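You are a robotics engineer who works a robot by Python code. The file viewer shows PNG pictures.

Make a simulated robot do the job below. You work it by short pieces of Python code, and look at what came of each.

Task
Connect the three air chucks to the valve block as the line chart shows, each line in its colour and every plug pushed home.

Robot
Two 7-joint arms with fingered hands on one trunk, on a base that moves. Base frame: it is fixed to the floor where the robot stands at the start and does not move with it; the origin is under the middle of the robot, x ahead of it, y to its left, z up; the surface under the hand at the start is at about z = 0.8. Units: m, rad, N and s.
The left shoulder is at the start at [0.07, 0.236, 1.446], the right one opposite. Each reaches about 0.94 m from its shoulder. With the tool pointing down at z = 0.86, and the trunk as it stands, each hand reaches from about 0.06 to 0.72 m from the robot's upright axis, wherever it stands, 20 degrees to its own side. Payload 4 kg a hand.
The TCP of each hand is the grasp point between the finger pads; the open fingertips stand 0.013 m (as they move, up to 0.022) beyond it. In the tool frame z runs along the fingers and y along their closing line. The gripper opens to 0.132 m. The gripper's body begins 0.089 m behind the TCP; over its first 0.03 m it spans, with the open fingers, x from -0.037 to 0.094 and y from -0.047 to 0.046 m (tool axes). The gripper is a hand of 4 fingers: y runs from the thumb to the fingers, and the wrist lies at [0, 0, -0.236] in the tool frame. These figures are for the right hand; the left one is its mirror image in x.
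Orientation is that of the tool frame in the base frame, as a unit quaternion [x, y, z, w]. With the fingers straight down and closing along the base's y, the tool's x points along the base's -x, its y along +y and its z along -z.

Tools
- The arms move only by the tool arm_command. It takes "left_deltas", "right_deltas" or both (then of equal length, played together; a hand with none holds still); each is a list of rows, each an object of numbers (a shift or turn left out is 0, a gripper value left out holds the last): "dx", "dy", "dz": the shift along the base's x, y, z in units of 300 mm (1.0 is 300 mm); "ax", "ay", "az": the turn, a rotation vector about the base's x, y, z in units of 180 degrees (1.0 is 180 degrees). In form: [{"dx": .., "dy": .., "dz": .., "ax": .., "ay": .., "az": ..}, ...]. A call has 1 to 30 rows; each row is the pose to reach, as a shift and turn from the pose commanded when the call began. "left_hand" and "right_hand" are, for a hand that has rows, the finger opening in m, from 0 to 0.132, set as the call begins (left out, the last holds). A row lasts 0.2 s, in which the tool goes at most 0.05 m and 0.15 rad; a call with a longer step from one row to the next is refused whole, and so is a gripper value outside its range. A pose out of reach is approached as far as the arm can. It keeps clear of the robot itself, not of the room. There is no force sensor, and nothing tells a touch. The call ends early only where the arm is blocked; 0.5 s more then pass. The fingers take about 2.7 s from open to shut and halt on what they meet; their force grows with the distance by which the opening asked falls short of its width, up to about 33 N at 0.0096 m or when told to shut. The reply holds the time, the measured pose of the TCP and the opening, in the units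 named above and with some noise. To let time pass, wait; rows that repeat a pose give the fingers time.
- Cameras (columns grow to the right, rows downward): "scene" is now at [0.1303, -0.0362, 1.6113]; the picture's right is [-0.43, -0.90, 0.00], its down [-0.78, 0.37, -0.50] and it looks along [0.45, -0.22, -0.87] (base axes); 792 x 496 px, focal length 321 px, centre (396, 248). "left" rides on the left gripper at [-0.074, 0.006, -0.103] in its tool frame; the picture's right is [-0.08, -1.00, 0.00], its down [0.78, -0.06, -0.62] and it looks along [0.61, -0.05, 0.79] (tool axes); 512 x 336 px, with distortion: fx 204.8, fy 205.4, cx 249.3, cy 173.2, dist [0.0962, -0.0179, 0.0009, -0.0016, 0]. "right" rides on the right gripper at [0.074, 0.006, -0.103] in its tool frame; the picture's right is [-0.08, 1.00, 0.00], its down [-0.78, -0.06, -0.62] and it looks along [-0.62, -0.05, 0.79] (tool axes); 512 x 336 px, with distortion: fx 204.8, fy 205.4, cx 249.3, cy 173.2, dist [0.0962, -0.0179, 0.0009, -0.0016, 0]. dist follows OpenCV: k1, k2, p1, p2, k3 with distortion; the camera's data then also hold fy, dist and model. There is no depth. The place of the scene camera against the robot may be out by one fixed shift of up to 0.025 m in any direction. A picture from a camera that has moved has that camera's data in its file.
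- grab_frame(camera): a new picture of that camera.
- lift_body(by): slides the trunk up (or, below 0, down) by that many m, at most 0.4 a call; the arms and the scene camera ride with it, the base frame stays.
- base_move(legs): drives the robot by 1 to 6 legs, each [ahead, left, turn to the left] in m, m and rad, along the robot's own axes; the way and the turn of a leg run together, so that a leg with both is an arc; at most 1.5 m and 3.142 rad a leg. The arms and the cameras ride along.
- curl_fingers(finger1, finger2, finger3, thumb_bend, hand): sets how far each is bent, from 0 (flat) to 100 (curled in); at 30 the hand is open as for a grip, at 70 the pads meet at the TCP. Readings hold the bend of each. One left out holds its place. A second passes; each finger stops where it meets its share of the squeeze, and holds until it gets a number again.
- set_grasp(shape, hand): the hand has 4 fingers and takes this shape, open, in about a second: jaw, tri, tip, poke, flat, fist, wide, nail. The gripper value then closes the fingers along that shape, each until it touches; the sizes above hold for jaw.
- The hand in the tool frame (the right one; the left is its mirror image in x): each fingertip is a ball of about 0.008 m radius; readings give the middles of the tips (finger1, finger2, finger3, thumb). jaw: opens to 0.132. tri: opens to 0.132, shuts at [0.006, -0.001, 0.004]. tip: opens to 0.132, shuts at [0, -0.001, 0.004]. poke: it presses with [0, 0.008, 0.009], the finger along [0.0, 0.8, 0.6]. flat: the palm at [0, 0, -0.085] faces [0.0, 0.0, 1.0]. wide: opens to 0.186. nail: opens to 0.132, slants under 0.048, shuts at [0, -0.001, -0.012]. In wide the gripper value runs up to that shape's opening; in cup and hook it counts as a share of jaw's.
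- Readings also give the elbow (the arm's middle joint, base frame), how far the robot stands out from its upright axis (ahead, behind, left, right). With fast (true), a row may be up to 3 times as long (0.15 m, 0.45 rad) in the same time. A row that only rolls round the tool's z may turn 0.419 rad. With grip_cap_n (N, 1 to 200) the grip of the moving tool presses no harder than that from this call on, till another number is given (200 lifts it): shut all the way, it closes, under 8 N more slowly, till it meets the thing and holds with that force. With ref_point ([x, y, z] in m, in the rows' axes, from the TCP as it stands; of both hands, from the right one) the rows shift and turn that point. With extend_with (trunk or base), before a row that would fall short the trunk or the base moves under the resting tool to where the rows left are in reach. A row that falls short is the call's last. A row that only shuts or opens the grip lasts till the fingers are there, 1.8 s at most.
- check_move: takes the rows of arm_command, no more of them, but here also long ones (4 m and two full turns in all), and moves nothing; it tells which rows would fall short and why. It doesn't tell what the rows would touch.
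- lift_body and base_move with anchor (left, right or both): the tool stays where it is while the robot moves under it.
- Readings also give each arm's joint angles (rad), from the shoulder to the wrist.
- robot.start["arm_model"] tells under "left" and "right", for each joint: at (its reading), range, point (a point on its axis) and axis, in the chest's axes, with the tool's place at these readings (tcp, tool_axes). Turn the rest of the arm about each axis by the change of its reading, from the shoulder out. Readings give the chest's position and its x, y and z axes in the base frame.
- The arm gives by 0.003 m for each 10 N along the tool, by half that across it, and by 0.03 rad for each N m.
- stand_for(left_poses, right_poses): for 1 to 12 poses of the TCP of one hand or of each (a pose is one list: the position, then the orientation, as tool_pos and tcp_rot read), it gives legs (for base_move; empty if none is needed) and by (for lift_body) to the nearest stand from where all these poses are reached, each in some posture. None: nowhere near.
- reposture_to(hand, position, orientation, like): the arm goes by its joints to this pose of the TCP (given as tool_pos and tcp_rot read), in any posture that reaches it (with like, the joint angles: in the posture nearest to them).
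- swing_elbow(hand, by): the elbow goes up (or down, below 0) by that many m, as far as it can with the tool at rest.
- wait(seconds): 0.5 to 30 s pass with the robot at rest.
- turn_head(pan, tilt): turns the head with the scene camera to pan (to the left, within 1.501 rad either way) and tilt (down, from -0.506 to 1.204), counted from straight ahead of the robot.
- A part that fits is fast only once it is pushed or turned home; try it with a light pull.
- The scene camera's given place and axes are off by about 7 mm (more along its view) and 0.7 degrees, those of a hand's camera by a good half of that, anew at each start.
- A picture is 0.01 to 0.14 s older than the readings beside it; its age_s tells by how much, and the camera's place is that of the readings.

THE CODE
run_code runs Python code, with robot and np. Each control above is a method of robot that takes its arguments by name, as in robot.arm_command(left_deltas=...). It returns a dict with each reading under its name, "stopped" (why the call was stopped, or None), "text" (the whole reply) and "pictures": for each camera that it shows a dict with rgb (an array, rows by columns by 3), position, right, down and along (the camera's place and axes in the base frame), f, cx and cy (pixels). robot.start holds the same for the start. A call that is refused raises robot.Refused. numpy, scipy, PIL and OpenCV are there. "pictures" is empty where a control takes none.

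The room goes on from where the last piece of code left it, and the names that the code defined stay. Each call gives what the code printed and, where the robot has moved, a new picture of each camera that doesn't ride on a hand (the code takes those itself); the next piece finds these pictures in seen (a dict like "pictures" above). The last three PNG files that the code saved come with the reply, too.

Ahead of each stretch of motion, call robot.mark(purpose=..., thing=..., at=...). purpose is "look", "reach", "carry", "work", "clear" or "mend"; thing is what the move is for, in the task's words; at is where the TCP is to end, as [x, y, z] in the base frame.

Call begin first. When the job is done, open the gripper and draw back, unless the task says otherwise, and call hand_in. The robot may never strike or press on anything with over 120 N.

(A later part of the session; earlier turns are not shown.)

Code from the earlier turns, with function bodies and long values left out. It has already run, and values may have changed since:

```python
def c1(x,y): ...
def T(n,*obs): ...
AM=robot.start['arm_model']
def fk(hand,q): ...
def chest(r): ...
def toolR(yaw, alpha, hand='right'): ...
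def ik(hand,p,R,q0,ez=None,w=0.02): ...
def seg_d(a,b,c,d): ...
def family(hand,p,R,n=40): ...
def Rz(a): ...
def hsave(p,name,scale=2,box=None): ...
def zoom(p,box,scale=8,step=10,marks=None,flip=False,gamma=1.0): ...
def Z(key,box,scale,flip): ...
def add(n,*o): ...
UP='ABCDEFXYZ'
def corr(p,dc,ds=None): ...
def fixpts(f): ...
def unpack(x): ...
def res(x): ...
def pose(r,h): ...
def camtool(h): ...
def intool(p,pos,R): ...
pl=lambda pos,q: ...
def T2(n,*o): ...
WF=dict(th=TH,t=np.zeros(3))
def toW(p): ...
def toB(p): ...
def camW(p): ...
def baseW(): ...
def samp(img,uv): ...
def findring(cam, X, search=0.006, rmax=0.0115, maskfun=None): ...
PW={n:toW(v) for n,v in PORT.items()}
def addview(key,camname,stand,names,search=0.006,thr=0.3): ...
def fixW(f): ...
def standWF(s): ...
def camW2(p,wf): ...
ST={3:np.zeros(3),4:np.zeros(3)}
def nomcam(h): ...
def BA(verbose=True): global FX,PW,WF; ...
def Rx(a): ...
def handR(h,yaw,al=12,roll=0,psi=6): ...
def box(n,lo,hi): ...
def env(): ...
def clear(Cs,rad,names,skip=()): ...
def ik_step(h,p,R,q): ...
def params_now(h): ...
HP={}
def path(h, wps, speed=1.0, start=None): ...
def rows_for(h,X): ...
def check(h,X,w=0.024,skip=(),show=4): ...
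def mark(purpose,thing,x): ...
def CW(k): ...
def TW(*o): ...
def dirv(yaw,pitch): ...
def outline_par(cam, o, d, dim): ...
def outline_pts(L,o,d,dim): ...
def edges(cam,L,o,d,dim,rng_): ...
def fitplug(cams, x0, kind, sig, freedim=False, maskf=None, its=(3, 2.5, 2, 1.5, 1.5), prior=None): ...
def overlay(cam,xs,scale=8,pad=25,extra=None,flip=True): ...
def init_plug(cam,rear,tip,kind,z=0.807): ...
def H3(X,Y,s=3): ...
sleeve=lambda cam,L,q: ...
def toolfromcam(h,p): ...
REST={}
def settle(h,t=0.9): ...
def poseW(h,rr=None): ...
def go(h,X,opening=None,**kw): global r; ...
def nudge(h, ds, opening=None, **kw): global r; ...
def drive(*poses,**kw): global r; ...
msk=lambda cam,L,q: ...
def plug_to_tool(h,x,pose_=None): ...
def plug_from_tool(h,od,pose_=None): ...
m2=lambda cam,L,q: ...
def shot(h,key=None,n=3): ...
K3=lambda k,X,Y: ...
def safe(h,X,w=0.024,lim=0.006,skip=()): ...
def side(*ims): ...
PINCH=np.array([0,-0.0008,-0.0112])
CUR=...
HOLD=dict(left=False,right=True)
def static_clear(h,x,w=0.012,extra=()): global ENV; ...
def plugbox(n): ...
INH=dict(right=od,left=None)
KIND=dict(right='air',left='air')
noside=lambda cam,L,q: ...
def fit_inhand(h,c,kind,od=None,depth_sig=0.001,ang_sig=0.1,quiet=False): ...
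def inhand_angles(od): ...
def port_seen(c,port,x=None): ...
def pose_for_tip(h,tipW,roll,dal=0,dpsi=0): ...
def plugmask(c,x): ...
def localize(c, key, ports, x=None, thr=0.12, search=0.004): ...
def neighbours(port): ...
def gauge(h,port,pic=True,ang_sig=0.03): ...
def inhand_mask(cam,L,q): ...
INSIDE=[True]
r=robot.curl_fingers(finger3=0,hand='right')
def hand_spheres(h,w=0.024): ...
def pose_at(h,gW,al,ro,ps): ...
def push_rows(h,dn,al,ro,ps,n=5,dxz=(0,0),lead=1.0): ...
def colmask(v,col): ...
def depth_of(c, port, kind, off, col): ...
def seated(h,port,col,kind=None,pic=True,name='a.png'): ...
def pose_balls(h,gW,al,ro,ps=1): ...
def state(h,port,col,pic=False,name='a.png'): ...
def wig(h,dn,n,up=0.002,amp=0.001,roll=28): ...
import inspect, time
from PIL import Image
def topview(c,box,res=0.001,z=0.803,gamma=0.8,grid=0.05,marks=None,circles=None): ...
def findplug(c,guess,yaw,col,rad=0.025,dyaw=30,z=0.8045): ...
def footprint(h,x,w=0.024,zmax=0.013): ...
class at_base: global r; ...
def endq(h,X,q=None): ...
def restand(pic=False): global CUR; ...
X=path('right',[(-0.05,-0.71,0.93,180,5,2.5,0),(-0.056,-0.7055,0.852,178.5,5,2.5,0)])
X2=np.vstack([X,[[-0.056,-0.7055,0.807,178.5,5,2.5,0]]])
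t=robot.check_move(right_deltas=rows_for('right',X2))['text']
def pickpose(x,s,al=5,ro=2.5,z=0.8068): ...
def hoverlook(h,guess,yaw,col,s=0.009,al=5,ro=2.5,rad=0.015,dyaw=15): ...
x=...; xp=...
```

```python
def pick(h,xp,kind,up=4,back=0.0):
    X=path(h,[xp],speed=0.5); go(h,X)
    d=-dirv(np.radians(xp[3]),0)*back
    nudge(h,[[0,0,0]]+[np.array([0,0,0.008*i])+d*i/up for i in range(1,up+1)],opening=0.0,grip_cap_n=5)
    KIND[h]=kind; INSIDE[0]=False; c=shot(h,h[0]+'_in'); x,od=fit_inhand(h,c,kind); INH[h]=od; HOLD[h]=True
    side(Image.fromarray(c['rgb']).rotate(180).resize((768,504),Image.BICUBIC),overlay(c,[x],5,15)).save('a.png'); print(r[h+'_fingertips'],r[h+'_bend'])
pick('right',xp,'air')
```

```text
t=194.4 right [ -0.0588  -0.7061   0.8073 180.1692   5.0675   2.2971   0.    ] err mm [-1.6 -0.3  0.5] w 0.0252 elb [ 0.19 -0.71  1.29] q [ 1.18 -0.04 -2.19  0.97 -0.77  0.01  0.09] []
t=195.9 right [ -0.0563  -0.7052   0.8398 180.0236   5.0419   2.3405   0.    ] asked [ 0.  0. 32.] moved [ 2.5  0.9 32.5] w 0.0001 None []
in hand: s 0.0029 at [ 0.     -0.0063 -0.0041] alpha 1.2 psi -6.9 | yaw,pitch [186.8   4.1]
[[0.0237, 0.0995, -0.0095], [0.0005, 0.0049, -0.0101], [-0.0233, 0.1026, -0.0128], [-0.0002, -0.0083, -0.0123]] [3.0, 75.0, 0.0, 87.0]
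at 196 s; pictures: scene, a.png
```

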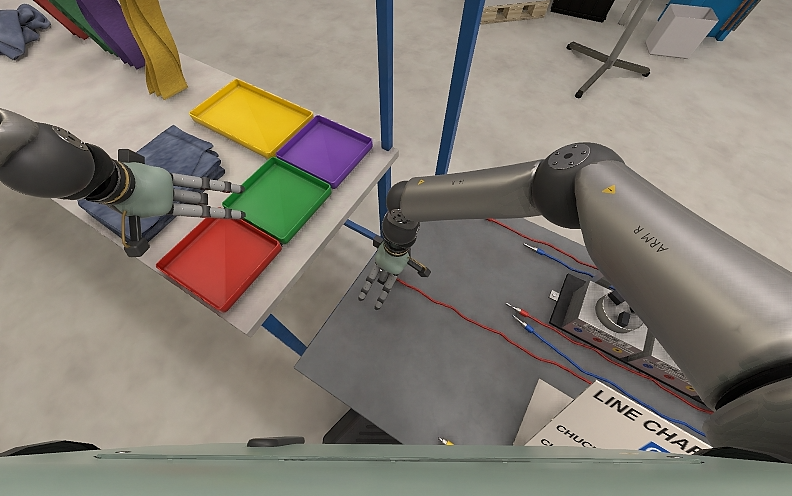

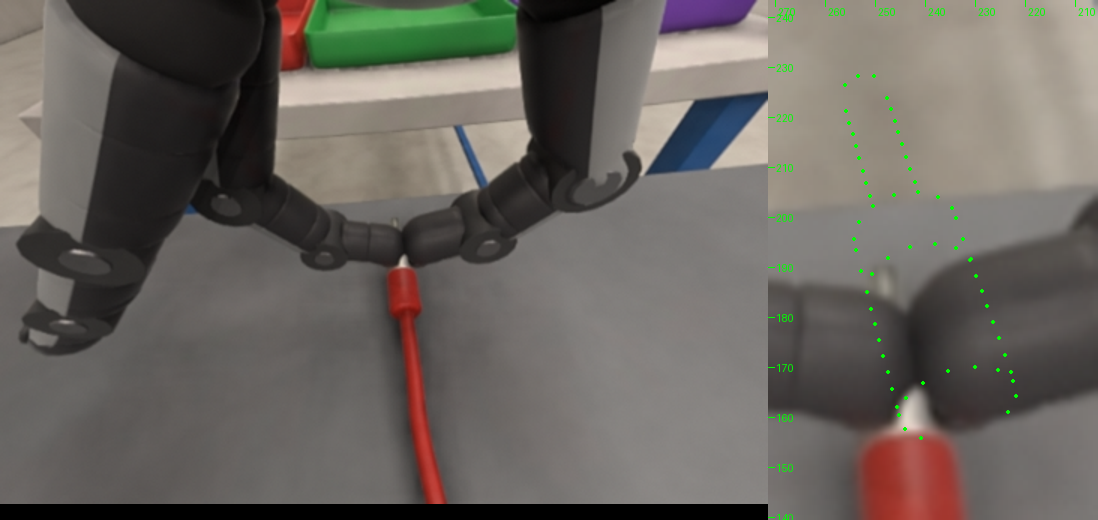

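```python
HOLD['right']=False; mark('mend','red air hose',xp)
nudge('right',[[0,0,0]],opening=0.024)
print(r['right_fingertips'])
x,xp=hoverlook('right',(-0.047,-0.7055),180,'r')
```

```text
t=197.0 right [ -0.0565  -0.7052   0.8396 180.058    5.0375   2.3578   0.    ] asked [0 0 0] moved [-0.2 -0.  -0.1] w 0.0226 None []
[[0.0233, 0.1032, -0.0121], [-0.0006, 0.0198, -0.0101], [-0.0224, 0.0983, -0.0094], [-0.0005, -0.0209, -0.0122]]
plug [-0.0477 -0.7051  0.8043] yaw 179.6 | coarse [-0.05   -0.7055] 175 score 12.4 sd [0.42 0.16]
pick [ -0.0567  -0.7051   0.8068 179.5905   5.       2.5      0.    ] now [ -0.0565  -0.7052   0.8396 180.058    5.0375   2.3578   0.    ]
at 197 s; pictures: scene, a.png
```

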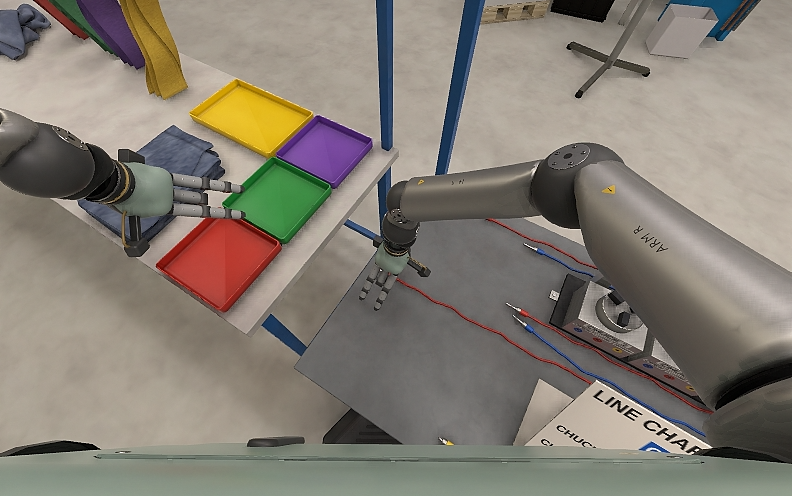

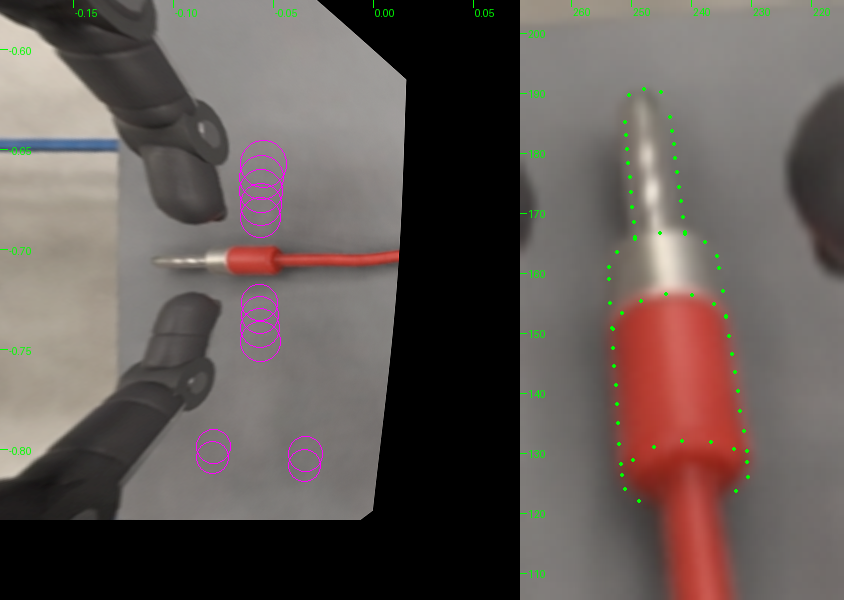

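```python
def pick(h,xp,kind,up=4,back=0.0):
    X=path(h,[xp],speed=0.5); go(h,X); print(r[h+'_fingertips'])
    nudge(h,[[0,0,0]],opening=0.0,grip_cap_n=5); w=r[h+'_grip_width']; print(r[h+'_fingertips'])
    if w<0.004:
        c=shot(h,h[0]+'_in'); hsave(c,'a.png'); print('EMPTY?'); return
    d=-dirv(np.radians(xp[3]),0)*back
    nudge(h,[np.array([0,0,0.008*i])+d*i/up for i in range(1,up+1)],opening=0.0,grip_cap_n=5)
    KIND[h]=kind; INSIDE[0]=False; c=shot(h,h[0]+'_in'); x,od=fit_inhand(h,c,kind); INH[h]=od; HOLD[h]=True
    side(Image.fromarray(c['rgb']).rotate(180).resize((768,504),Image.BICUBIC),overlay(c,[x],5,15)).save('a.png'); print(r[h+'_fingertips'],r[h+'_bend'])
xp[2]=0.806; pick('right',xp,'air')
```

```text
t=198.0 right [ -0.0573  -0.7041   0.8092 179.6354   5.0493   2.1989   0.    ] err mm [-0.6  1.   3.2] w 0.024 elb [ 0.19 -0.71  1.29] q [ 1.17 -0.04 -2.18  0.96 -0.78  0.01  0.08] []
[[0.0233, 0.1032, -0.0121], [-0.0006, 0.0198, -0.0101], [-0.0224, 0.0983, -0.0094], [-0.0001, -0.0209, -0.0135]]
t=198.7 right [ -0.0576  -0.7036   0.8088 179.6534   5.0284   2.1043   0.    ] asked [0 0 0] moved [-0.3  0.5 -0.3] w 0.016 None []
[[0.0233, 0.1032, -0.0121], [-0.0002, 0.014, -0.0109], [-0.0224, 0.0983, -0.0094], [0.0001, -0.0172, -0.0143]]
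t=200.1 right [ -0.0572  -0.7055   0.8367 179.562    4.8818   2.3359   0.    ] asked [ 0.  0. 32.] moved [ 0.4 -2.  27.9] w 0.0097 None []
in hand: s 0.0075 at [ 0.     -0.0024 -0.0042] alpha 6.0 psi -2.6 | yaw,pitch [182.2  -1. ]
[[0.0233, 0.0885, -0.0012], [0.0, 0.0116, -0.0112], [-0.0229, 0.0876, -0.0022], [0.0003, -0.0157, -0.0134]] [16.0, 73.0, 16.0, 56.0]
at 200 s; pictures: scene, a.png
```

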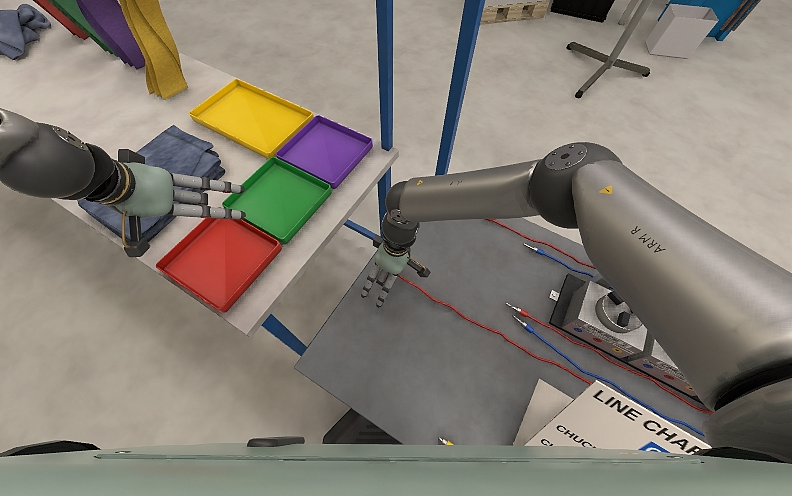

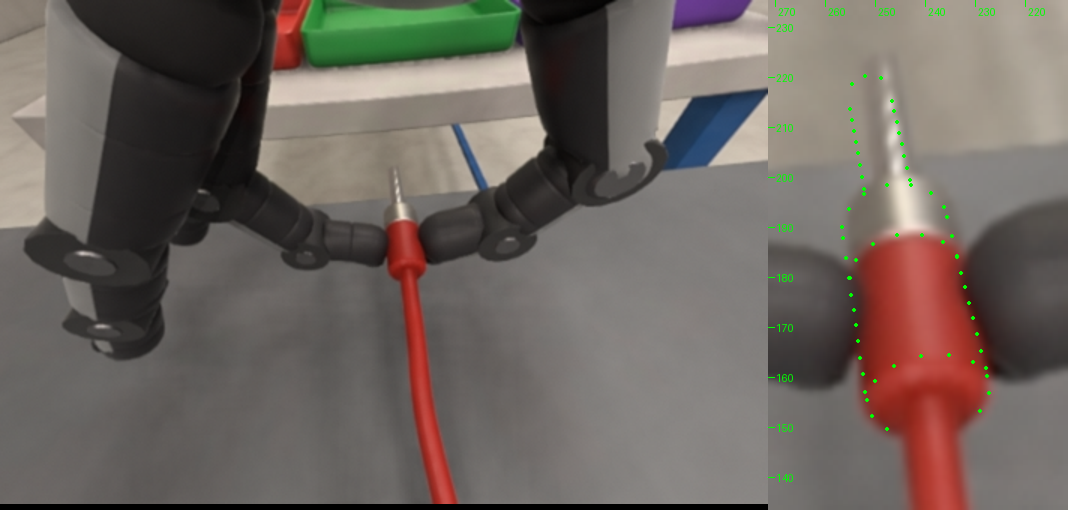

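```python
INH['right']=(np.array([0.0075,-0.0026,-0.0038]),np.array([-1,0,0.]))
XL=path('right',[(-0.02,-0.705,1.0,175,15,2,0),(0.12,-0.69,1.3,155,40,0,0),(0.25,-0.66,1.53,135,58,0,0)])
check('right',XL,0.008); print(robot.check_move(right_deltas=rows_for('right',XL))['text'][:300])
q1=endq('right',XL)
def carried(x,b0,b1):
    Rd=Rz(np.radians(b1[2])-b0[2]); y=np.array(x,float); y[:3]=Rd@(y[:3]-[*b0[:2],0])+[*b1[:2],0]; y[3]+=b1[2]-np.degrees(b0[2]); return y
b0=baseW()
for b in((0.25,-1.13,105),(0.30,-1.105,90),(0.78,-1.105,90)): print(np.round(carried(XL[-1],b0,b),3))
B1_=(0.78,-1.105,90); xs=carried(XL[-1],b0,B1_)
with at_base(*B1_,q={'right':q1}):
    X=path('right',[(1.24,-0.88,1.50,110,52,0,0),(1.22,-0.90,1.36,115,45,0,0),(1.05,-0.82,1.15,120,22,5,0),(0.86,-0.72,0.97,105,5,18,0),(0.785,-0.70,0.87,92,0,24,0),(0.776,-0.685,0.85,90,0,24,0)],start=xs)
    check('right',X,0.008,show=6)
    for i in range(3,len(X),4): print(np.round(X[i],2),np.round(endq('right',X[:i+1]),2))
```

```text
rows 19 ikerr 0.0391 q [ 2.7   1.47 -1.47  2.47 -1.42  0.36  0.92] elb [ 0.66 -0.77  1.5 ] | table:f1@0 49, bench2:plug@0 114, sign:forearm@5 199, otherhand:@5 242
right hand would fall short: row 11, 12, 13, 14, 15, 16, 17, 18, 19 (row 11: joint 4 at its end (1 is at the shoulder); short by 0.024 m and 0.052 rad; the last pose is in reach with the trunk moved by -0.05 m; with extend_with the robot looks for a place from which the rows are in reach)
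right fing
[  0.417  -0.679   1.53  119.657  58.      0.      0.   ]
[  0.578  -0.712   1.53  104.657  58.      0.      0.   ]
[  1.058  -0.712   1.53  104.657  58.      0.      0.   ]
rows 27 ikerr 0.0751 q [ 0.67  0.44 -1.31  1.49 -0.93 -0.44  0.61] elb [ 1.14 -0.82  1.19] | blocks:plug@26 23, chart:f1@20 30, table:thumb@26 34, plate:plug@26 39, chuck:box@26 52, jaw:box@26 59
[  1.18  -0.81   1.52 106.56  56.15   0.     0.  ] [ 1.76  2.07 -0.43  2.42 -1.42  0.74  0.48]
[  1.23  -0.9    1.43 112.98  48.41   0.     0.  ] [ 1.77  2.5  -0.75  2.37 -1.43  0.91 -0.14]
[  1.17  -0.88   1.27 117.71  36.53   1.03   0.  ] [ 1.87  2.5  -1.35  2.43 -1.43  0.66 -0.42]
[  1.05  -0.82   1.15 119.99  22.51   4.81   0.  ] [ 2.12  1.76 -2.17  2.43 -1.24  0.18  0.15]
[  0.94  -0.76   1.05 113.42  11.15  12.08   0.  ] [ 0.88  0.98 -1.2   2.36 -1.37 -0.43  0.82]
[ 0.82 -0.71  0.92 99.17  1.97 21.48  0.  ] [ 0.75  0.61 -1.28  1.8  -1.14 -0.45  0.72]
at 200 s; pictures: scene
```

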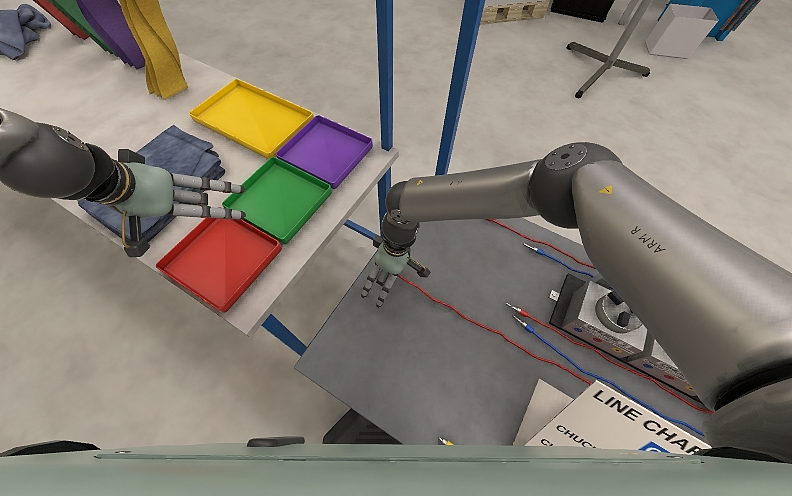

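```python
def back_to_now(X,b1):
    b=baseW(); return np.array([carried(x,np.r_[b1[:2],np.radians(b1[2])],(b[0],b[1],np.degrees(b[2]))) for x in X])
def cm(h,X,full=False):
    X=np.array(X); idx=np.unique(np.round(np.linspace(0,len(X)-1,min(30,len(X)))).astype(int))
    t=robot.check_move(**{h+'_deltas':rows_for(h,X[idx])})['text'].split('\n')[0]; print('CM:',t[:400 if full else 190]); return t.startswith('every')
def qtrace(h,X,q=None):
    q=np.array(r[h+'_joint angles'] if q is None else q); cp,cR=chest(r); Q=[]; E=[]
    for x in X:
        R=handR(h,*x[3:]); q,e,pts=ik_step(h,cR.T@(toB(x[:3]-R@PINCH)-cp),cR.T@Rz(WF['th'])@R,q); Q.append(q); E.append(e)
    Q=np.array(Q); print('emax',round(max(E),4),'qmin',np.round(Q.min(0),2),'qmax',np.round(Q.max(0),2)); return Q
B1_=(0.74,-1.19,90)
for top in[(-0.04,-0.715,1.52,155,55,0,0),(-0.06,-0.69,1.52,150,60,0,0)]:
    XL=path('right',[(-0.045,-0.705,1.0,175,15,2,0),(-0.04,-0.70,1.3,163,40,0,0),top]); qtrace('right',XL); cm('right',XL)
    xs=carried(XL[-1],baseW(),B1_); print(np.round(xs,3))
    for mid,lay in[((1.0,-0.70,1.50,90,60,0,0),(1.25,-0.88,1.47,70,55,0,0)),((1.0,-0.70,1.50,85,55,10,0),(1.26,-0.88,1.47,85,55,15,0)),((1.0,-0.70,1.50,90,55,-10,0),(1.26,-0.88,1.47,75,50,-15,0))]:
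        X=path('right',[mid,lay,(1.22,-0.89,1.34,lay[3]+5,42,lay[5],0),(1.06,-0.80,1.14,92,20,10,0),(0.88,-0.72,0.97,95,5,20,0),(0.785,-0.70,0.87,92,0,24,0),(0.776,-0.685,0.85,90,0,24,0)],start=xs)
        Xn=np.vstack([XL,back_to_now(X,B1_)]); qtrace('right',Xn); cm('right',Xn)
```

```text
emax 0.0 qmin [ 1.29  0.05 -2.14  1.19 -1.19 -0.25  0.17] qmax [ 2.32  0.67 -1.43  2.27 -0.81 -0.03  1.16]
CM: every row is in reach
[  0.74   -0.698   1.52  124.657  55.      0.      0.   ]
emax 0.052 qmin [ 0.75  0.05 -2.51  1.19 -1.43 -0.25  0.17] qmax [ 2.83  2.23  0.2   2.48 -0.38  0.28  1.42]
CM: right hand would fall short: row 15, 16, 17, 18, 19, 20, 21, 22, 23, 24, 25, 26, 27, 28 (row 15: joint 1, 4, 5 at its end (1 is at the shoulder); short by 0.012 m and 0.017 rad; another post
emax 0.0181 qmin [ 1.1   0.05 -2.52  1.19 -1.44 -0.25  0.17] qmax [ 2.79  2.38 -0.1   2.45 -0.38  0.52  1.61]
CM: right hand would fall short: row 16, 17, 18, 19, 20, 21, 22, 23, 24, 25, 26 (row 16: joint 1, 5 at its end (1 is at the shoulder); short by 0.057 m and 0.017 rad; another posture of the arm 
emax 0.0962 qmin [ 0.8   0.05 -2.5   1.19 -1.43 -0.25  0.17] qmax [ 2.93  2.23  0.1   2.44 -0.38  0.26  1.36]
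CM: right hand would fall short: row 15, 16, 17, 18, 19, 20, 21, 22, 23, 24, 25, 26, 27 (row 15: joint 1, 5 at its end (1 is at the shoulder); short by 0.031 m and 0.035 rad; another posture of 
emax 0.0 qmin [ 1.29  0.05 -2.14  1.19 -1.2  -0.23  0.17] qmax [ 2.29  0.66 -1.48  2.27 -0.81 -0.03  1.2 ]
CM: every row is in reach
[  0.735  -0.666   1.52  119.657  60.      0.      0.   ]
emax 0.0529 qmin [ 0.73  0.05 -2.5   1.19 -1.43 -0.23  0.17] qmax [ 2.81  2.22  0.24  2.47 -0.38  0.29  1.4 ]
CM: right hand would fall short: row 15, 16, 17, 18, 19, 20, 21, 22, 23, 24, 25, 26, 27, 28 (row 15: joint 4, 5 at its end (1 is at the shoulder); short by 0.022 m and 0.035 rad; another posture
emax 0.025 qmin [ 1.27  0.05 -2.53  1.19 -1.43 -0.24  0.17] qmax [ 2.9   2.39 -0.25  2.46 -0.37  0.53  1.6 ]
CM: right hand would fall short: row 16, 17, 18, 19, 20, 21, 22, 23, 24, 25, 26 (row 16: joint 1, 5 at its end (1 is at the shoulder); short by 0.07 m and 0.017 rad; another posture of the arm r
emax 0.0901 qmin [ 0.68  0.05 -2.52  1.19 -1.43 -0.23  0.17] qmax [ 2.89  2.24  0.21  2.43 -0.38  0.26  1.36]
CM: right hand would fall short: row 15, 16, 17, 18, 19, 20, 21, 22, 23, 24, 25, 26, 27 (row 15: joint 1, 5 at its end (1 is at the shoulder); short by 0.018 m and 0.017 rad; another posture of
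at 200 s; pictures: scene
```

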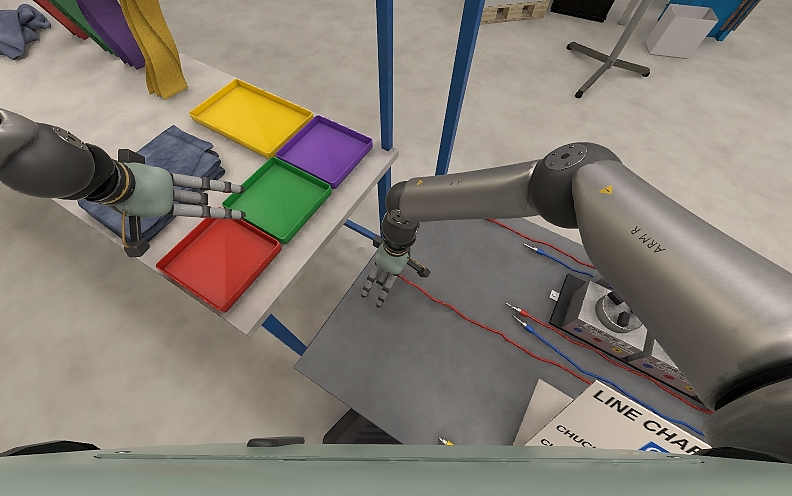

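```python
_K={h:[(lambda a:(a,np.array([[0,-a[2],a[1]],[a[2],0,-a[0]],[-a[1],a[0],0]])))(np.array(a)/np.linalg.norm(a)) for a in AM[h]['axis']] for h in('left','right')}
_PT={h:np.array(AM[h]['point']) for h in _K}; _AT={h:np.array(AM[h]['at']) for h in _K}; _RG={h:np.array(AM[h]['range']) for h in _K}; _TC={h:np.array(AM[h]['tcp']) for h in _K}; _TA={h:np.array(AM[h]['tool_axes']).T for h in _K}; I3=np.eye(3)
def fkj(h,q):
    R=I3; t=np.zeros(3); pts=np.zeros((7,3)); ax=np.zeros((7,3)); d=q-_AT[h]; s,c=np.sin(d),np.cos(d)
    for i in range(7):
        a,K=_K[h][i]; p=_PT[h][i]; pts[i]=R@p+t; ax[i]=R@a; Ri=I3+s[i]*K+(1-c[i])*K@K; t=t+R@(p-Ri@p); R=R@Ri
    return R@_TC[h]+t,R@_TA[h],pts,ax
def logR(R):
    v=np.array([R[2,1]-R[1,2],R[0,2]-R[2,0],R[1,0]-R[0,1]])/2; n=np.linalg.norm(v); return v*(np.arctan2(n,(np.trace(R)-1)/2)/n) if n>1e-9 else v
def ik_step(h,p,R,q):
    rg=_RG[h]; q=q.copy()
    for it in range(25):
        pp,RR,pts,ax=fkj(h,q); e=np.r_[p-pp,logR(R@RR.T)*0.2]
        if np.linalg.norm(e)<2e-4: break
        J=np.vstack([np.cross(ax,pp-pts).T,ax.T*0.2]); free_=np.ones(7)
        for k in range(3):
            Jf=J*free_; dq=Jf.T@np.linalg.solve(Jf@Jf.T+1e-4*np.eye(6),e)
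            bad=((q+dq<rg[:,0]+.03)|(q+dq>rg[:,1]-.03))&(free_>0)
            if not bad.any(): break
            free_[bad]=0
        q=np.clip(q+dq*min(1,0.3/max(np.abs(dq).max(),1e-9)),rg[:,0]+.03,rg[:,1]-.03)
    return q,np.linalg.norm(e),pts
def tune(h,start,wps,free,q0=None,it=250,seed=0,verbose=True):
    # wps: waypoints; free: per waypoint the allowed change of (yaw, alpha, roll); keeps the joints off their ends
    g=np.random.default_rng(seed); W0=np.array(wps,float); F=np.array(free,float); cp,cR=chest(r); q0=np.array(r[h+'_joint angles'] if q0 is None else q0); Rw=cR.T@Rz(WF['th']); rg=_RG[h]
    def cost(d):
        W=np.vstack([start,W0]); W[1:,3:6]+=d*F; q=q0; c=0; 
        for a,b in zip(W,W[1:]):
            n=int(max(np.linalg.norm(b[:3]-a[:3])/0.07,np.abs(b[3:6]-a[3:6]).max()/12))+1; c+=0.002*n
            for t in np.arange(1,n+1)/n:
                x=a+(b-a)*t; R=handR(h,*x[3:]); q1,e,_=ik_step(h,cR.T@(toB(x[:3]-R@PINCH)-cp),Rw@R,q); m=np.minimum(q1-rg[:,0],rg[:,1]-q1)/[.3,.2,.3,.15,.2,.3,.3]
                c+=e*20+(np.clip(1-m,0,1)**2).sum()*0.1+np.clip(np.abs(q1-q).max()-0.4,0,9); q=q1
        return c+0.02*(d**2).sum()
    d=np.zeros(F.shape); best=cost(d); t0=time.time()
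    for i in range(it):
        if time.time()-t0>40: break
        dn=np.clip(d+g.normal(size=d.shape)*(g.random(d.shape)<0.3)*g.choice([0.15,0.5]),-1,1)*(F>0); c=cost(dn)
        if c<best: best,d=c,dn
    W=W0.copy(); W[:,3:6]+=d*F
    if verbose: print('cost',round(best,2),'its',i); print(np.round(W[:,3:6]).astype(int).tolist())
    return W
XL=path('right',[(-0.045,-0.705,1.0,175,15,2,0),(-0.04,-0.70,1.3,163,40,0,0),(-0.04,-0.715,1.52,155,55,0,0)]); qL=endq('right',XL); bN=baseW(); PL={}
for B1_ in[(0.62,-1.19,90),(0.72,-1.19,90)]:
    xs=carried(XL[-1],bN,B1_)
    wps=[(0.95,-0.70,1.51,100,55,0,0),(1.25,-0.88,1.47,75,55,0,0),(1.22,-0.88,1.34,80,42,0,0),(1.06,-0.80,1.14,92,20,10,0),(0.88,-0.72,0.97,95,5,20,0),(0.776,-0.685,0.85,90,0,24,0)]
    with at_base(*B1_,q={'right':qL}):
        W=tune('right',xs,wps,[(50,25,40),(50,25,40),(50,25,35),(30,20,25),(10,8,8),(0,0,0)]); X=path('right',W,start=xs); qtrace('right',X); check('right',X,0.008)
    cm('right',np.vstack([XL,back_to_now(X,B1_)])); PL[B1_]=W
```

```text
cost 0.12 its 249
[[141, 77, 4], [79, 68, 15], [70, 45, 2], [95, 17, 16], [94, 3, 20], [90, 0, 24]]
emax 0.0002 qmin [ 1.06  0.65 -1.79  1.33 -1.25 -0.03  0.06] qmax [ 2.27  2.38 -1.08  2.35 -0.6   0.74  1.05]
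rows 38 ikerr 0.0002 q [ 1.06  0.65 -1.79  1.33 -0.71  0.08  0.62] elb [ 1.04 -0.86  1.29] | blocks:plug@37 23, table:thumb@37 34, plate:plug@37 39, chuck:plug@35 47
CM: every row is in reach
cost 0.2 its 249
[[126, 55, 32], [77, 52, 11], [100, 46, 13], [98, 7, 18], [96, 3, 13], [90, 0, 24]]
emax 0.0001 qmin [ 1.04  0.46 -1.76  1.28 -1.41 -0.18  0.11] qmax [ 2.28  2.32 -0.71  2.35 -0.74  0.59  1.14]
rows 34 ikerr 0.0001 q [ 1.04  0.46 -1.75  1.28 -0.74 -0.03  0.73] elb [ 1.08 -0.84  1.27] | blocks:plug@33 23, table:thumb@33 34, plate:plug@33 39, chuck:plug@31 47
CM: every row is in reach
at 200 s; pictures: scene
```

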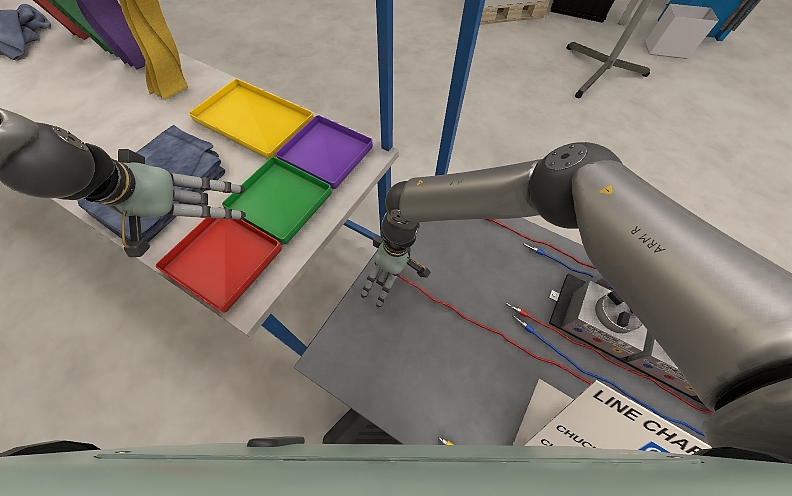

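```python
mark('carry','red air hose',PW['3r']+[0,-0.07,0])
XL=path('right',[(-0.045,-0.705,1.0,175,15,2,0),(-0.04,-0.70,1.3,163,40,0,0),(-0.04,-0.715,1.52,155,55,0,0)],speed=0.8)
if safe('right',XL,0.008): go('right',XL,opening=0.0,grip_cap_n=15)
time.sleep(2)
c=shot('right'); cs=shot('scene',n=1); print(r['right_fingertips'])
side(Image.fromarray(c['rgb']).rotate(180),Image.fromarray(cs['rgb'])).save('a.png')
```

```text
rows 21 ikerr 0.0 q [ 2.32  0.64 -1.43  2.2  -1.19 -0.03  1.16] elb [ 0.43 -0.68  1.65] | table:f1@0 44, bench2:plug@0 112, otherhand:@8 189, sign:forearm@8 202
t=204.8 right [ -0.041   -0.7177   1.5197 155.5211  54.7581   0.046    0.    ] err mm [-1.  -2.7 -0.3] w 0.0068 elb [ 0.42 -0.68  1.65] q [ 2.31  0.64 -1.41  2.2  -1.21 -0.02  1.16] []
[[0.0225, 0.0783, 0.0034], [0.0003, 0.0096, -0.0106], [-0.0231, 0.0804, 0.0028], [-0.0004, -0.0143, -0.0132]]
at 211 s; pictures: scene, a.png
```

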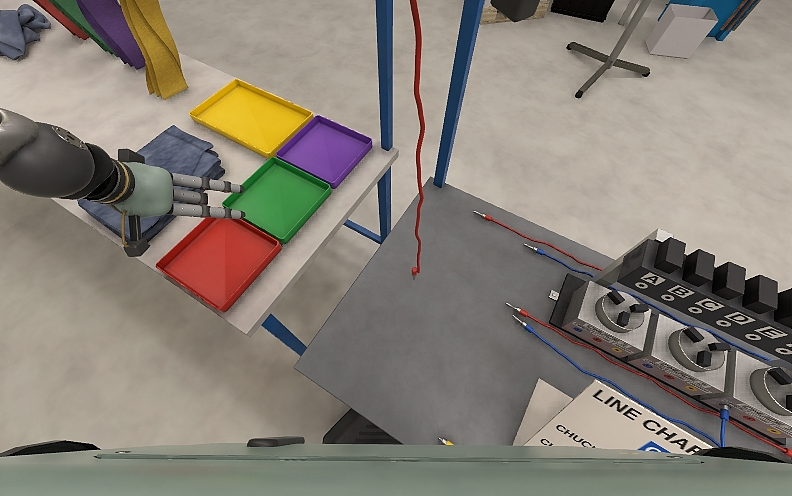

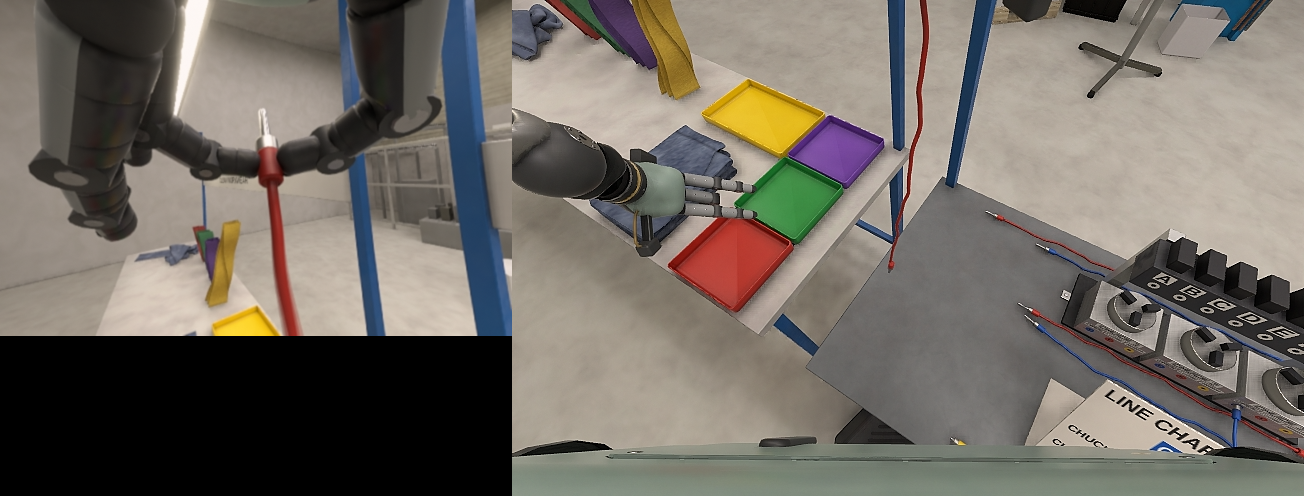

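```python
def hp_turn(b0):
    d=np.degrees(baseW()[2]-b0[2])
    for h in HP: HP[h]=HP[h]+[d,0,0,0]
b0=baseW(); drive((0.30,-1.18,90),(0.68,-1.18,90)); hp_turn(b0); restand()
print(params_now('right'),params_now('left'))
cs=shot('scene','s_c',n=1); addview('s_c','scene',CUR,list(UP)+['1b','1r','1y','2b','2r','2y']); 
Image.fromarray(cs['rgb']).save('a.png')
```

```text
base [ 0.6779 -1.1811  1.5677] None
[  0.6798  -0.6877   1.5207 124.9837  54.7697  -0.0235   0.    ] [  0.3037  -0.6966   1.1495 100.1856  24.875    0.1604   6.    ]
A [-0.3 -1.3] 0.05 | B [-0.2 -1.4] 0.04 | C [-0.2 -1.4] 0.04 | D [-0.2 -1.3] 0.04 | E [ 0.1 -1.4] 0.04 | F [ 0.  -1.5] 0.04 | X [ 0.2 -1.4] 0.3 | Y [ 0.3 -1.3] 0.04 | Z [ 0.4 -1.4] 0.04 | 1b [-0.6 -2.7] 0.1 | 1r [-0.6 -2.4] 0.07 | 1y [-0.7 -1.8] 0.04 | 2b [ 0.2 -1.2] 0.14 | 2r [-0.7 -2.6] 0.11 | 2y [-0.3 -3.1] 0.05 |
at 221 s; pictures: scene, a.png
```

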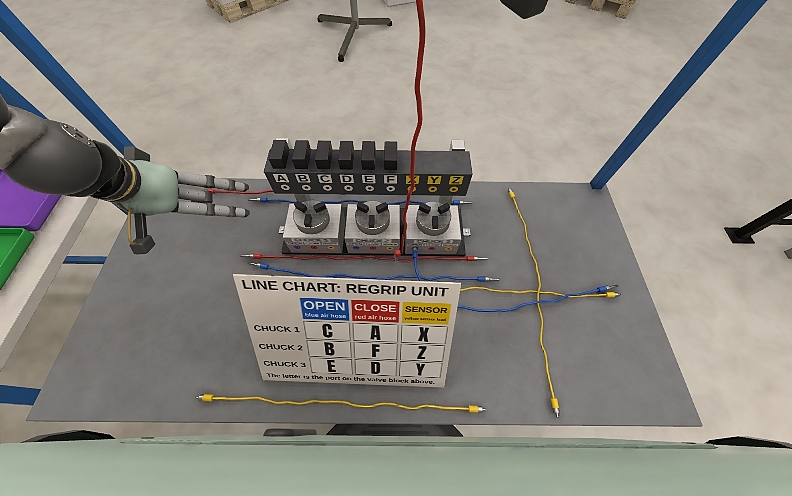

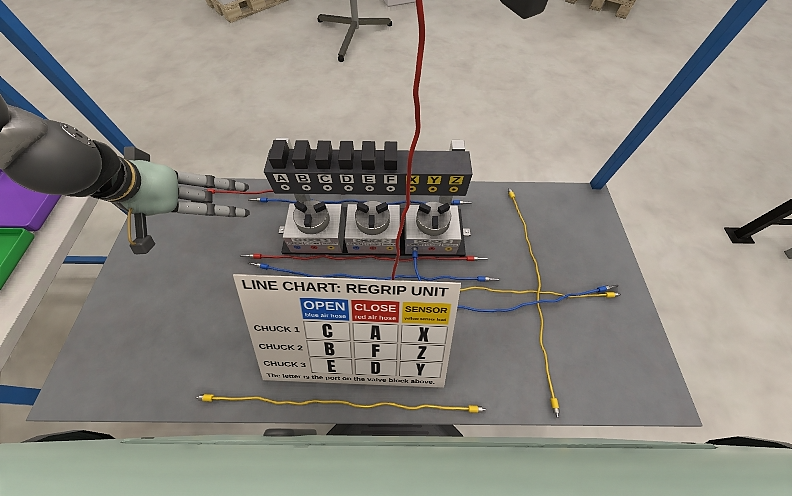

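```python
BA(False); REST.clear()
xs=params_now('right'); pre=pose_for_tip('right',PW['3r']+[0,-0.020,0.0],24)
wps=[(0.95,-0.70,1.51,125,62,15,0),(1.24,-0.86,1.48,80,58,12,0),(1.22,-0.88,1.34,85,45,10,0),(1.06,-0.82,1.13,95,15,16,0),(0.88,-0.73,0.96,95,3,20,0),tuple(pre+[0.008,-0.015,0.025,0,0,0,0]),tuple(pre)]
W=tune('right',xs,wps,[(20,15,20),(20,15,20),(20,15,20),(12,10,10),(5,4,5),(0,0,0),(0,0,0)],it=150); X=path('right',W,speed=0.8)
if cm('right',X) and safe('right',X,0.008):
    go('right',X[:17]); print(np.round(X[16],3))
    cs=shot('scene',n=1)
```

```text
stand [-3.2  8.1  4.2] rms 0.78
cost 0.11 its 149
[[134, 65, 26], [80, 50, 10], [91, 46, 11], [98, 14, 16], [95, 4, 22], [90, 0, 24], [90, 0, 24]]
CM: every row is in reach
rows 43 ikerr 0.0 q [ 1.11  0.54 -1.89  1.35 -0.65  0.04  0.76] elb [ 1.07 -0.84  1.3 ] | blocks:plug@42 20, table:thumb@42 35, plate:plug@42 38, chart:cam@39 45
t=231.9 right [ 1.2114 -0.8297  1.4921 87.3274 53.9876 12.1707  0.    ] err mm [-0.8 -0.5  0.1] w 0.0063 elb [ 1.22 -1.29  1.47] q [ 1.56  2.17 -0.71  2.16 -1.24  0.48  0.48] []
[ 1.212 -0.829  1.492 87.593 53.887 12.235  0.   ]
at 234 s; pictures: scene
```

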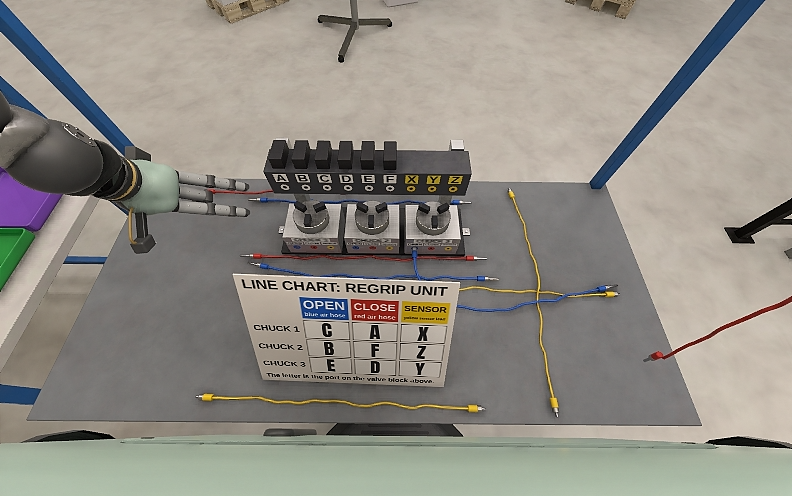

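```python
go('right',X[17:]); e,off,x,c=gauge('right','3r')
cs=shot('scene',n=1); topview(cs,(0.6,1.4,-1.06,-0.3),0.001).save('b.png')
```

```text
t=243.2 right [ 0.7792 -0.6813  0.8515 89.9815 -0.2524 24.3158  0.    ] err mm [1.9 0.5 0.4] w 0.006 elb [ 1.08 -0.85  1.28] q [ 1.02  0.56 -1.72  1.36 -0.74 -0.02  0.67] []
in hand: s 0.0082 at [ 0.     -0.0026 -0.0037] alpha -0.7 psi -0.7 | yaw,pitch [90.4  0.7]
rings ['3r', '3y'] offset mm [-1.3 -0.  -0.2] res 0.06
r127 tip-port mm [  0.1 -20.3   0.8]
at 243 s; pictures: scene, a.png, b.png
```

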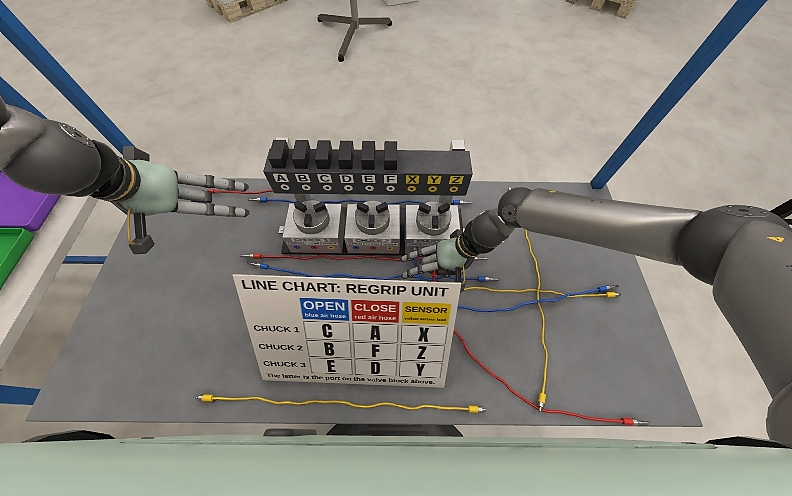

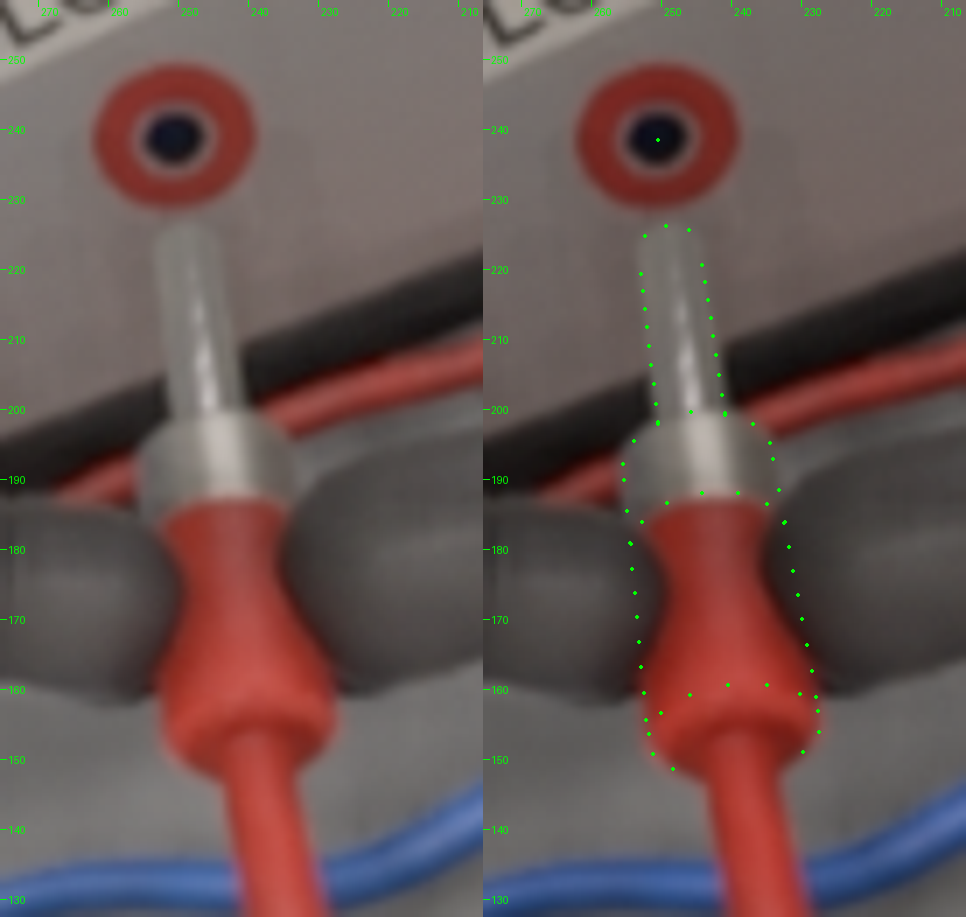

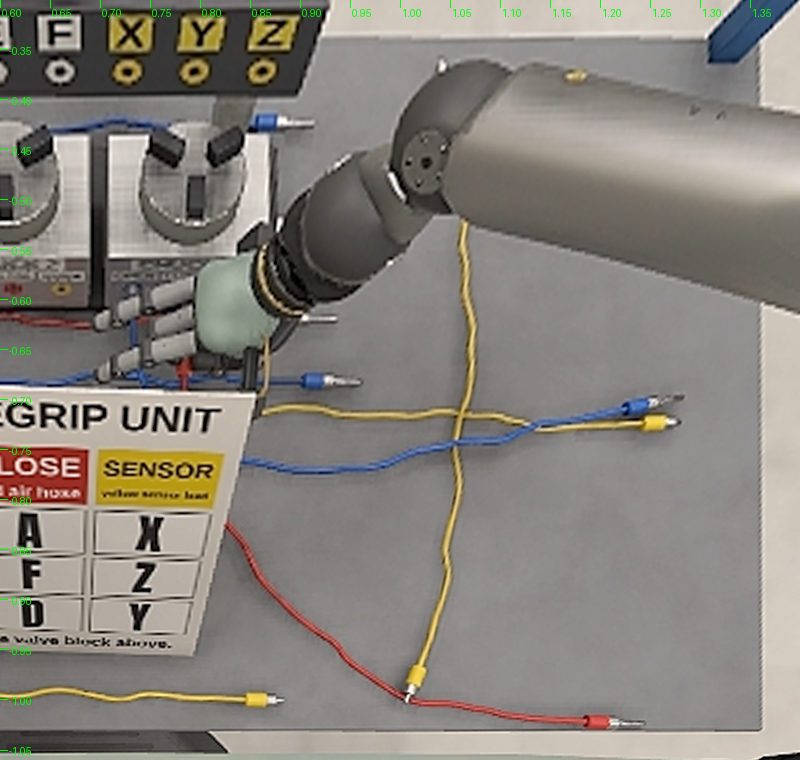

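```python
mark('work','red air hose',PW['3r']+[0,-0.035,0])
d=np.array([-e[0],-0.004-e[1],-e[2]]); nudge('right',[d*0.5,d*0.9,d]); e,off,x,c=gauge('right','3r')
```

```text
t=244.1 right [ 0.7773 -0.6651  0.8514 90.1537 -0.105  24.4291  0.    ] asked [-0.1 16.3 -0.8] moved [-1.9 16.2 -0.2] w 0.006 None []
in hand: s 0.0083 at [ 0.     -0.0027 -0.0037] alpha -0.4 psi -0.7 | yaw,pitch [90.7  0.6]
rings ['3r', '3y'] offset mm [ 0.8 -0.2 -0.8] res 0.2
r128 tip-port mm [ 0.2 -4.4 -0.1]
at 247 s; pictures: scene, a.png
```

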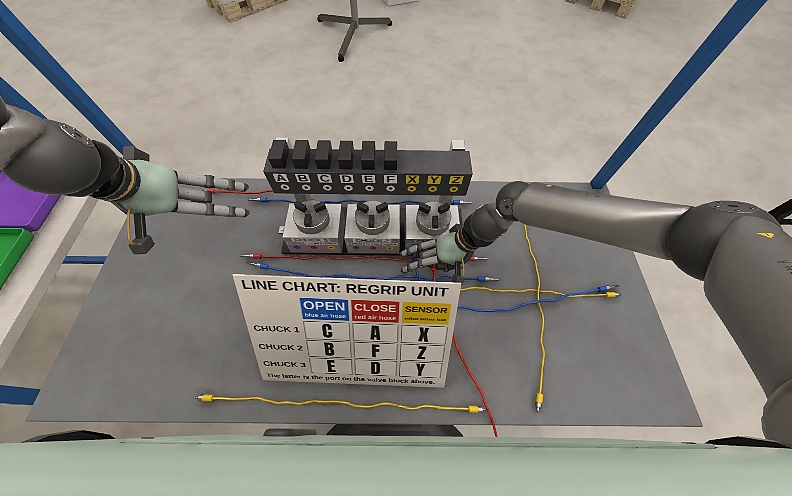

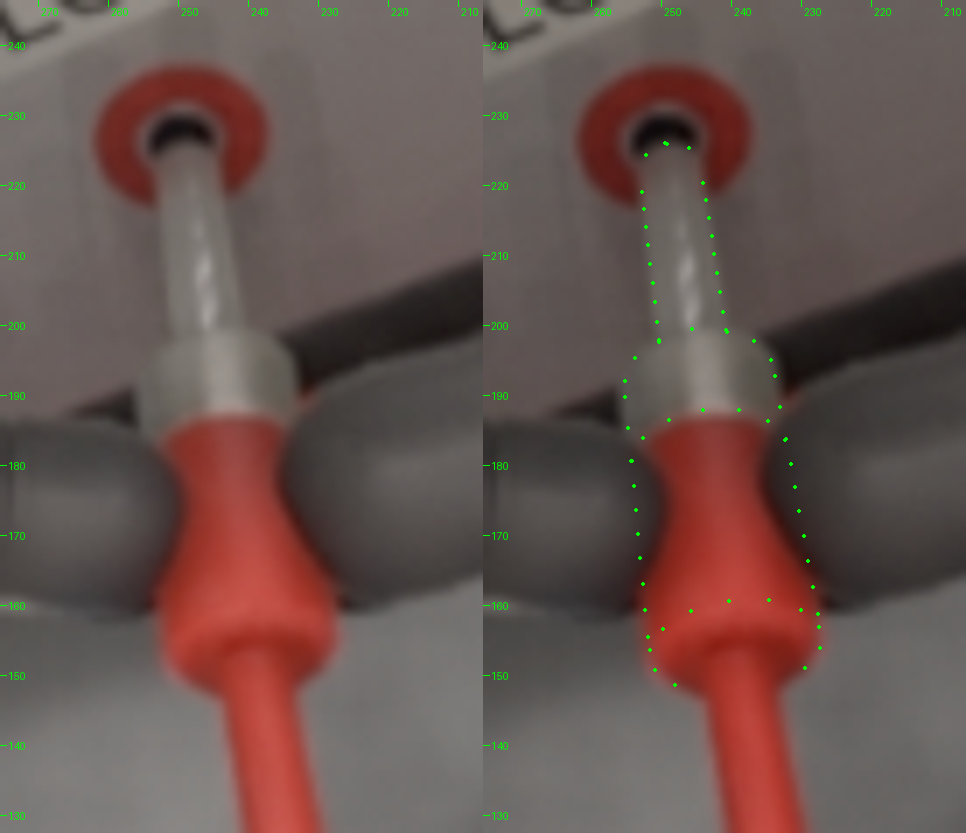

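```python
mark('mend','red air hose',PW['3r']+[0,-0.07,0])
xs=params_now('right')
wps=[tuple(xs+[0.006,-0.025,0.015,0,0,0,0]),(0.86,-0.72,0.97,95,5,20,0),(0.95,-0.72,1.22,100,25,16,0),(1.08,-0.72,1.44,100,50,15,0),(1.25,-0.72,1.51,90,55,12,0)]
W=tune('right',xs,wps,[(0,0,0),(5,4,5),(15,12,12),(20,15,20),(15,10,15)],it=150); X=path('right',W,speed=0.8)
if cm('right',X) and safe('right',X,0.005):
    go('right',X)
    ims=[Image.fromarray(shot('scene',n=1)['rgb']).crop((396,150,792,450)) for i in range(4)]; side(*ims).save('a.png')
```

```text
cost 0.08 its 149
[[90, 0, 24], [95, 5, 21], [97, 23, 17], [100, 52, 30], [86, 55, 2]]
CM: every row is in reach
rows 27 ikerr 0.0 q [ 1.44  1.77 -0.58  1.9  -1.43  0.1   0.3 ] elb [ 1.26 -1.16  1.48] | blocks:plug@0 21, table:thumb@0 44, chart:cam@2 46, plate:plug@0 47
t=255.9 right [ 1.2496 -0.7208  1.5089 86.2489 54.8626  1.9087  0.    ] err mm [-0.4 -0.8 -1.1] w 0.0058 elb [ 1.26 -1.17  1.48] q [ 1.34  1.81 -0.52  1.92 -1.39  0.14  0.32] []
at 260 s; pictures: scene, a.png
```

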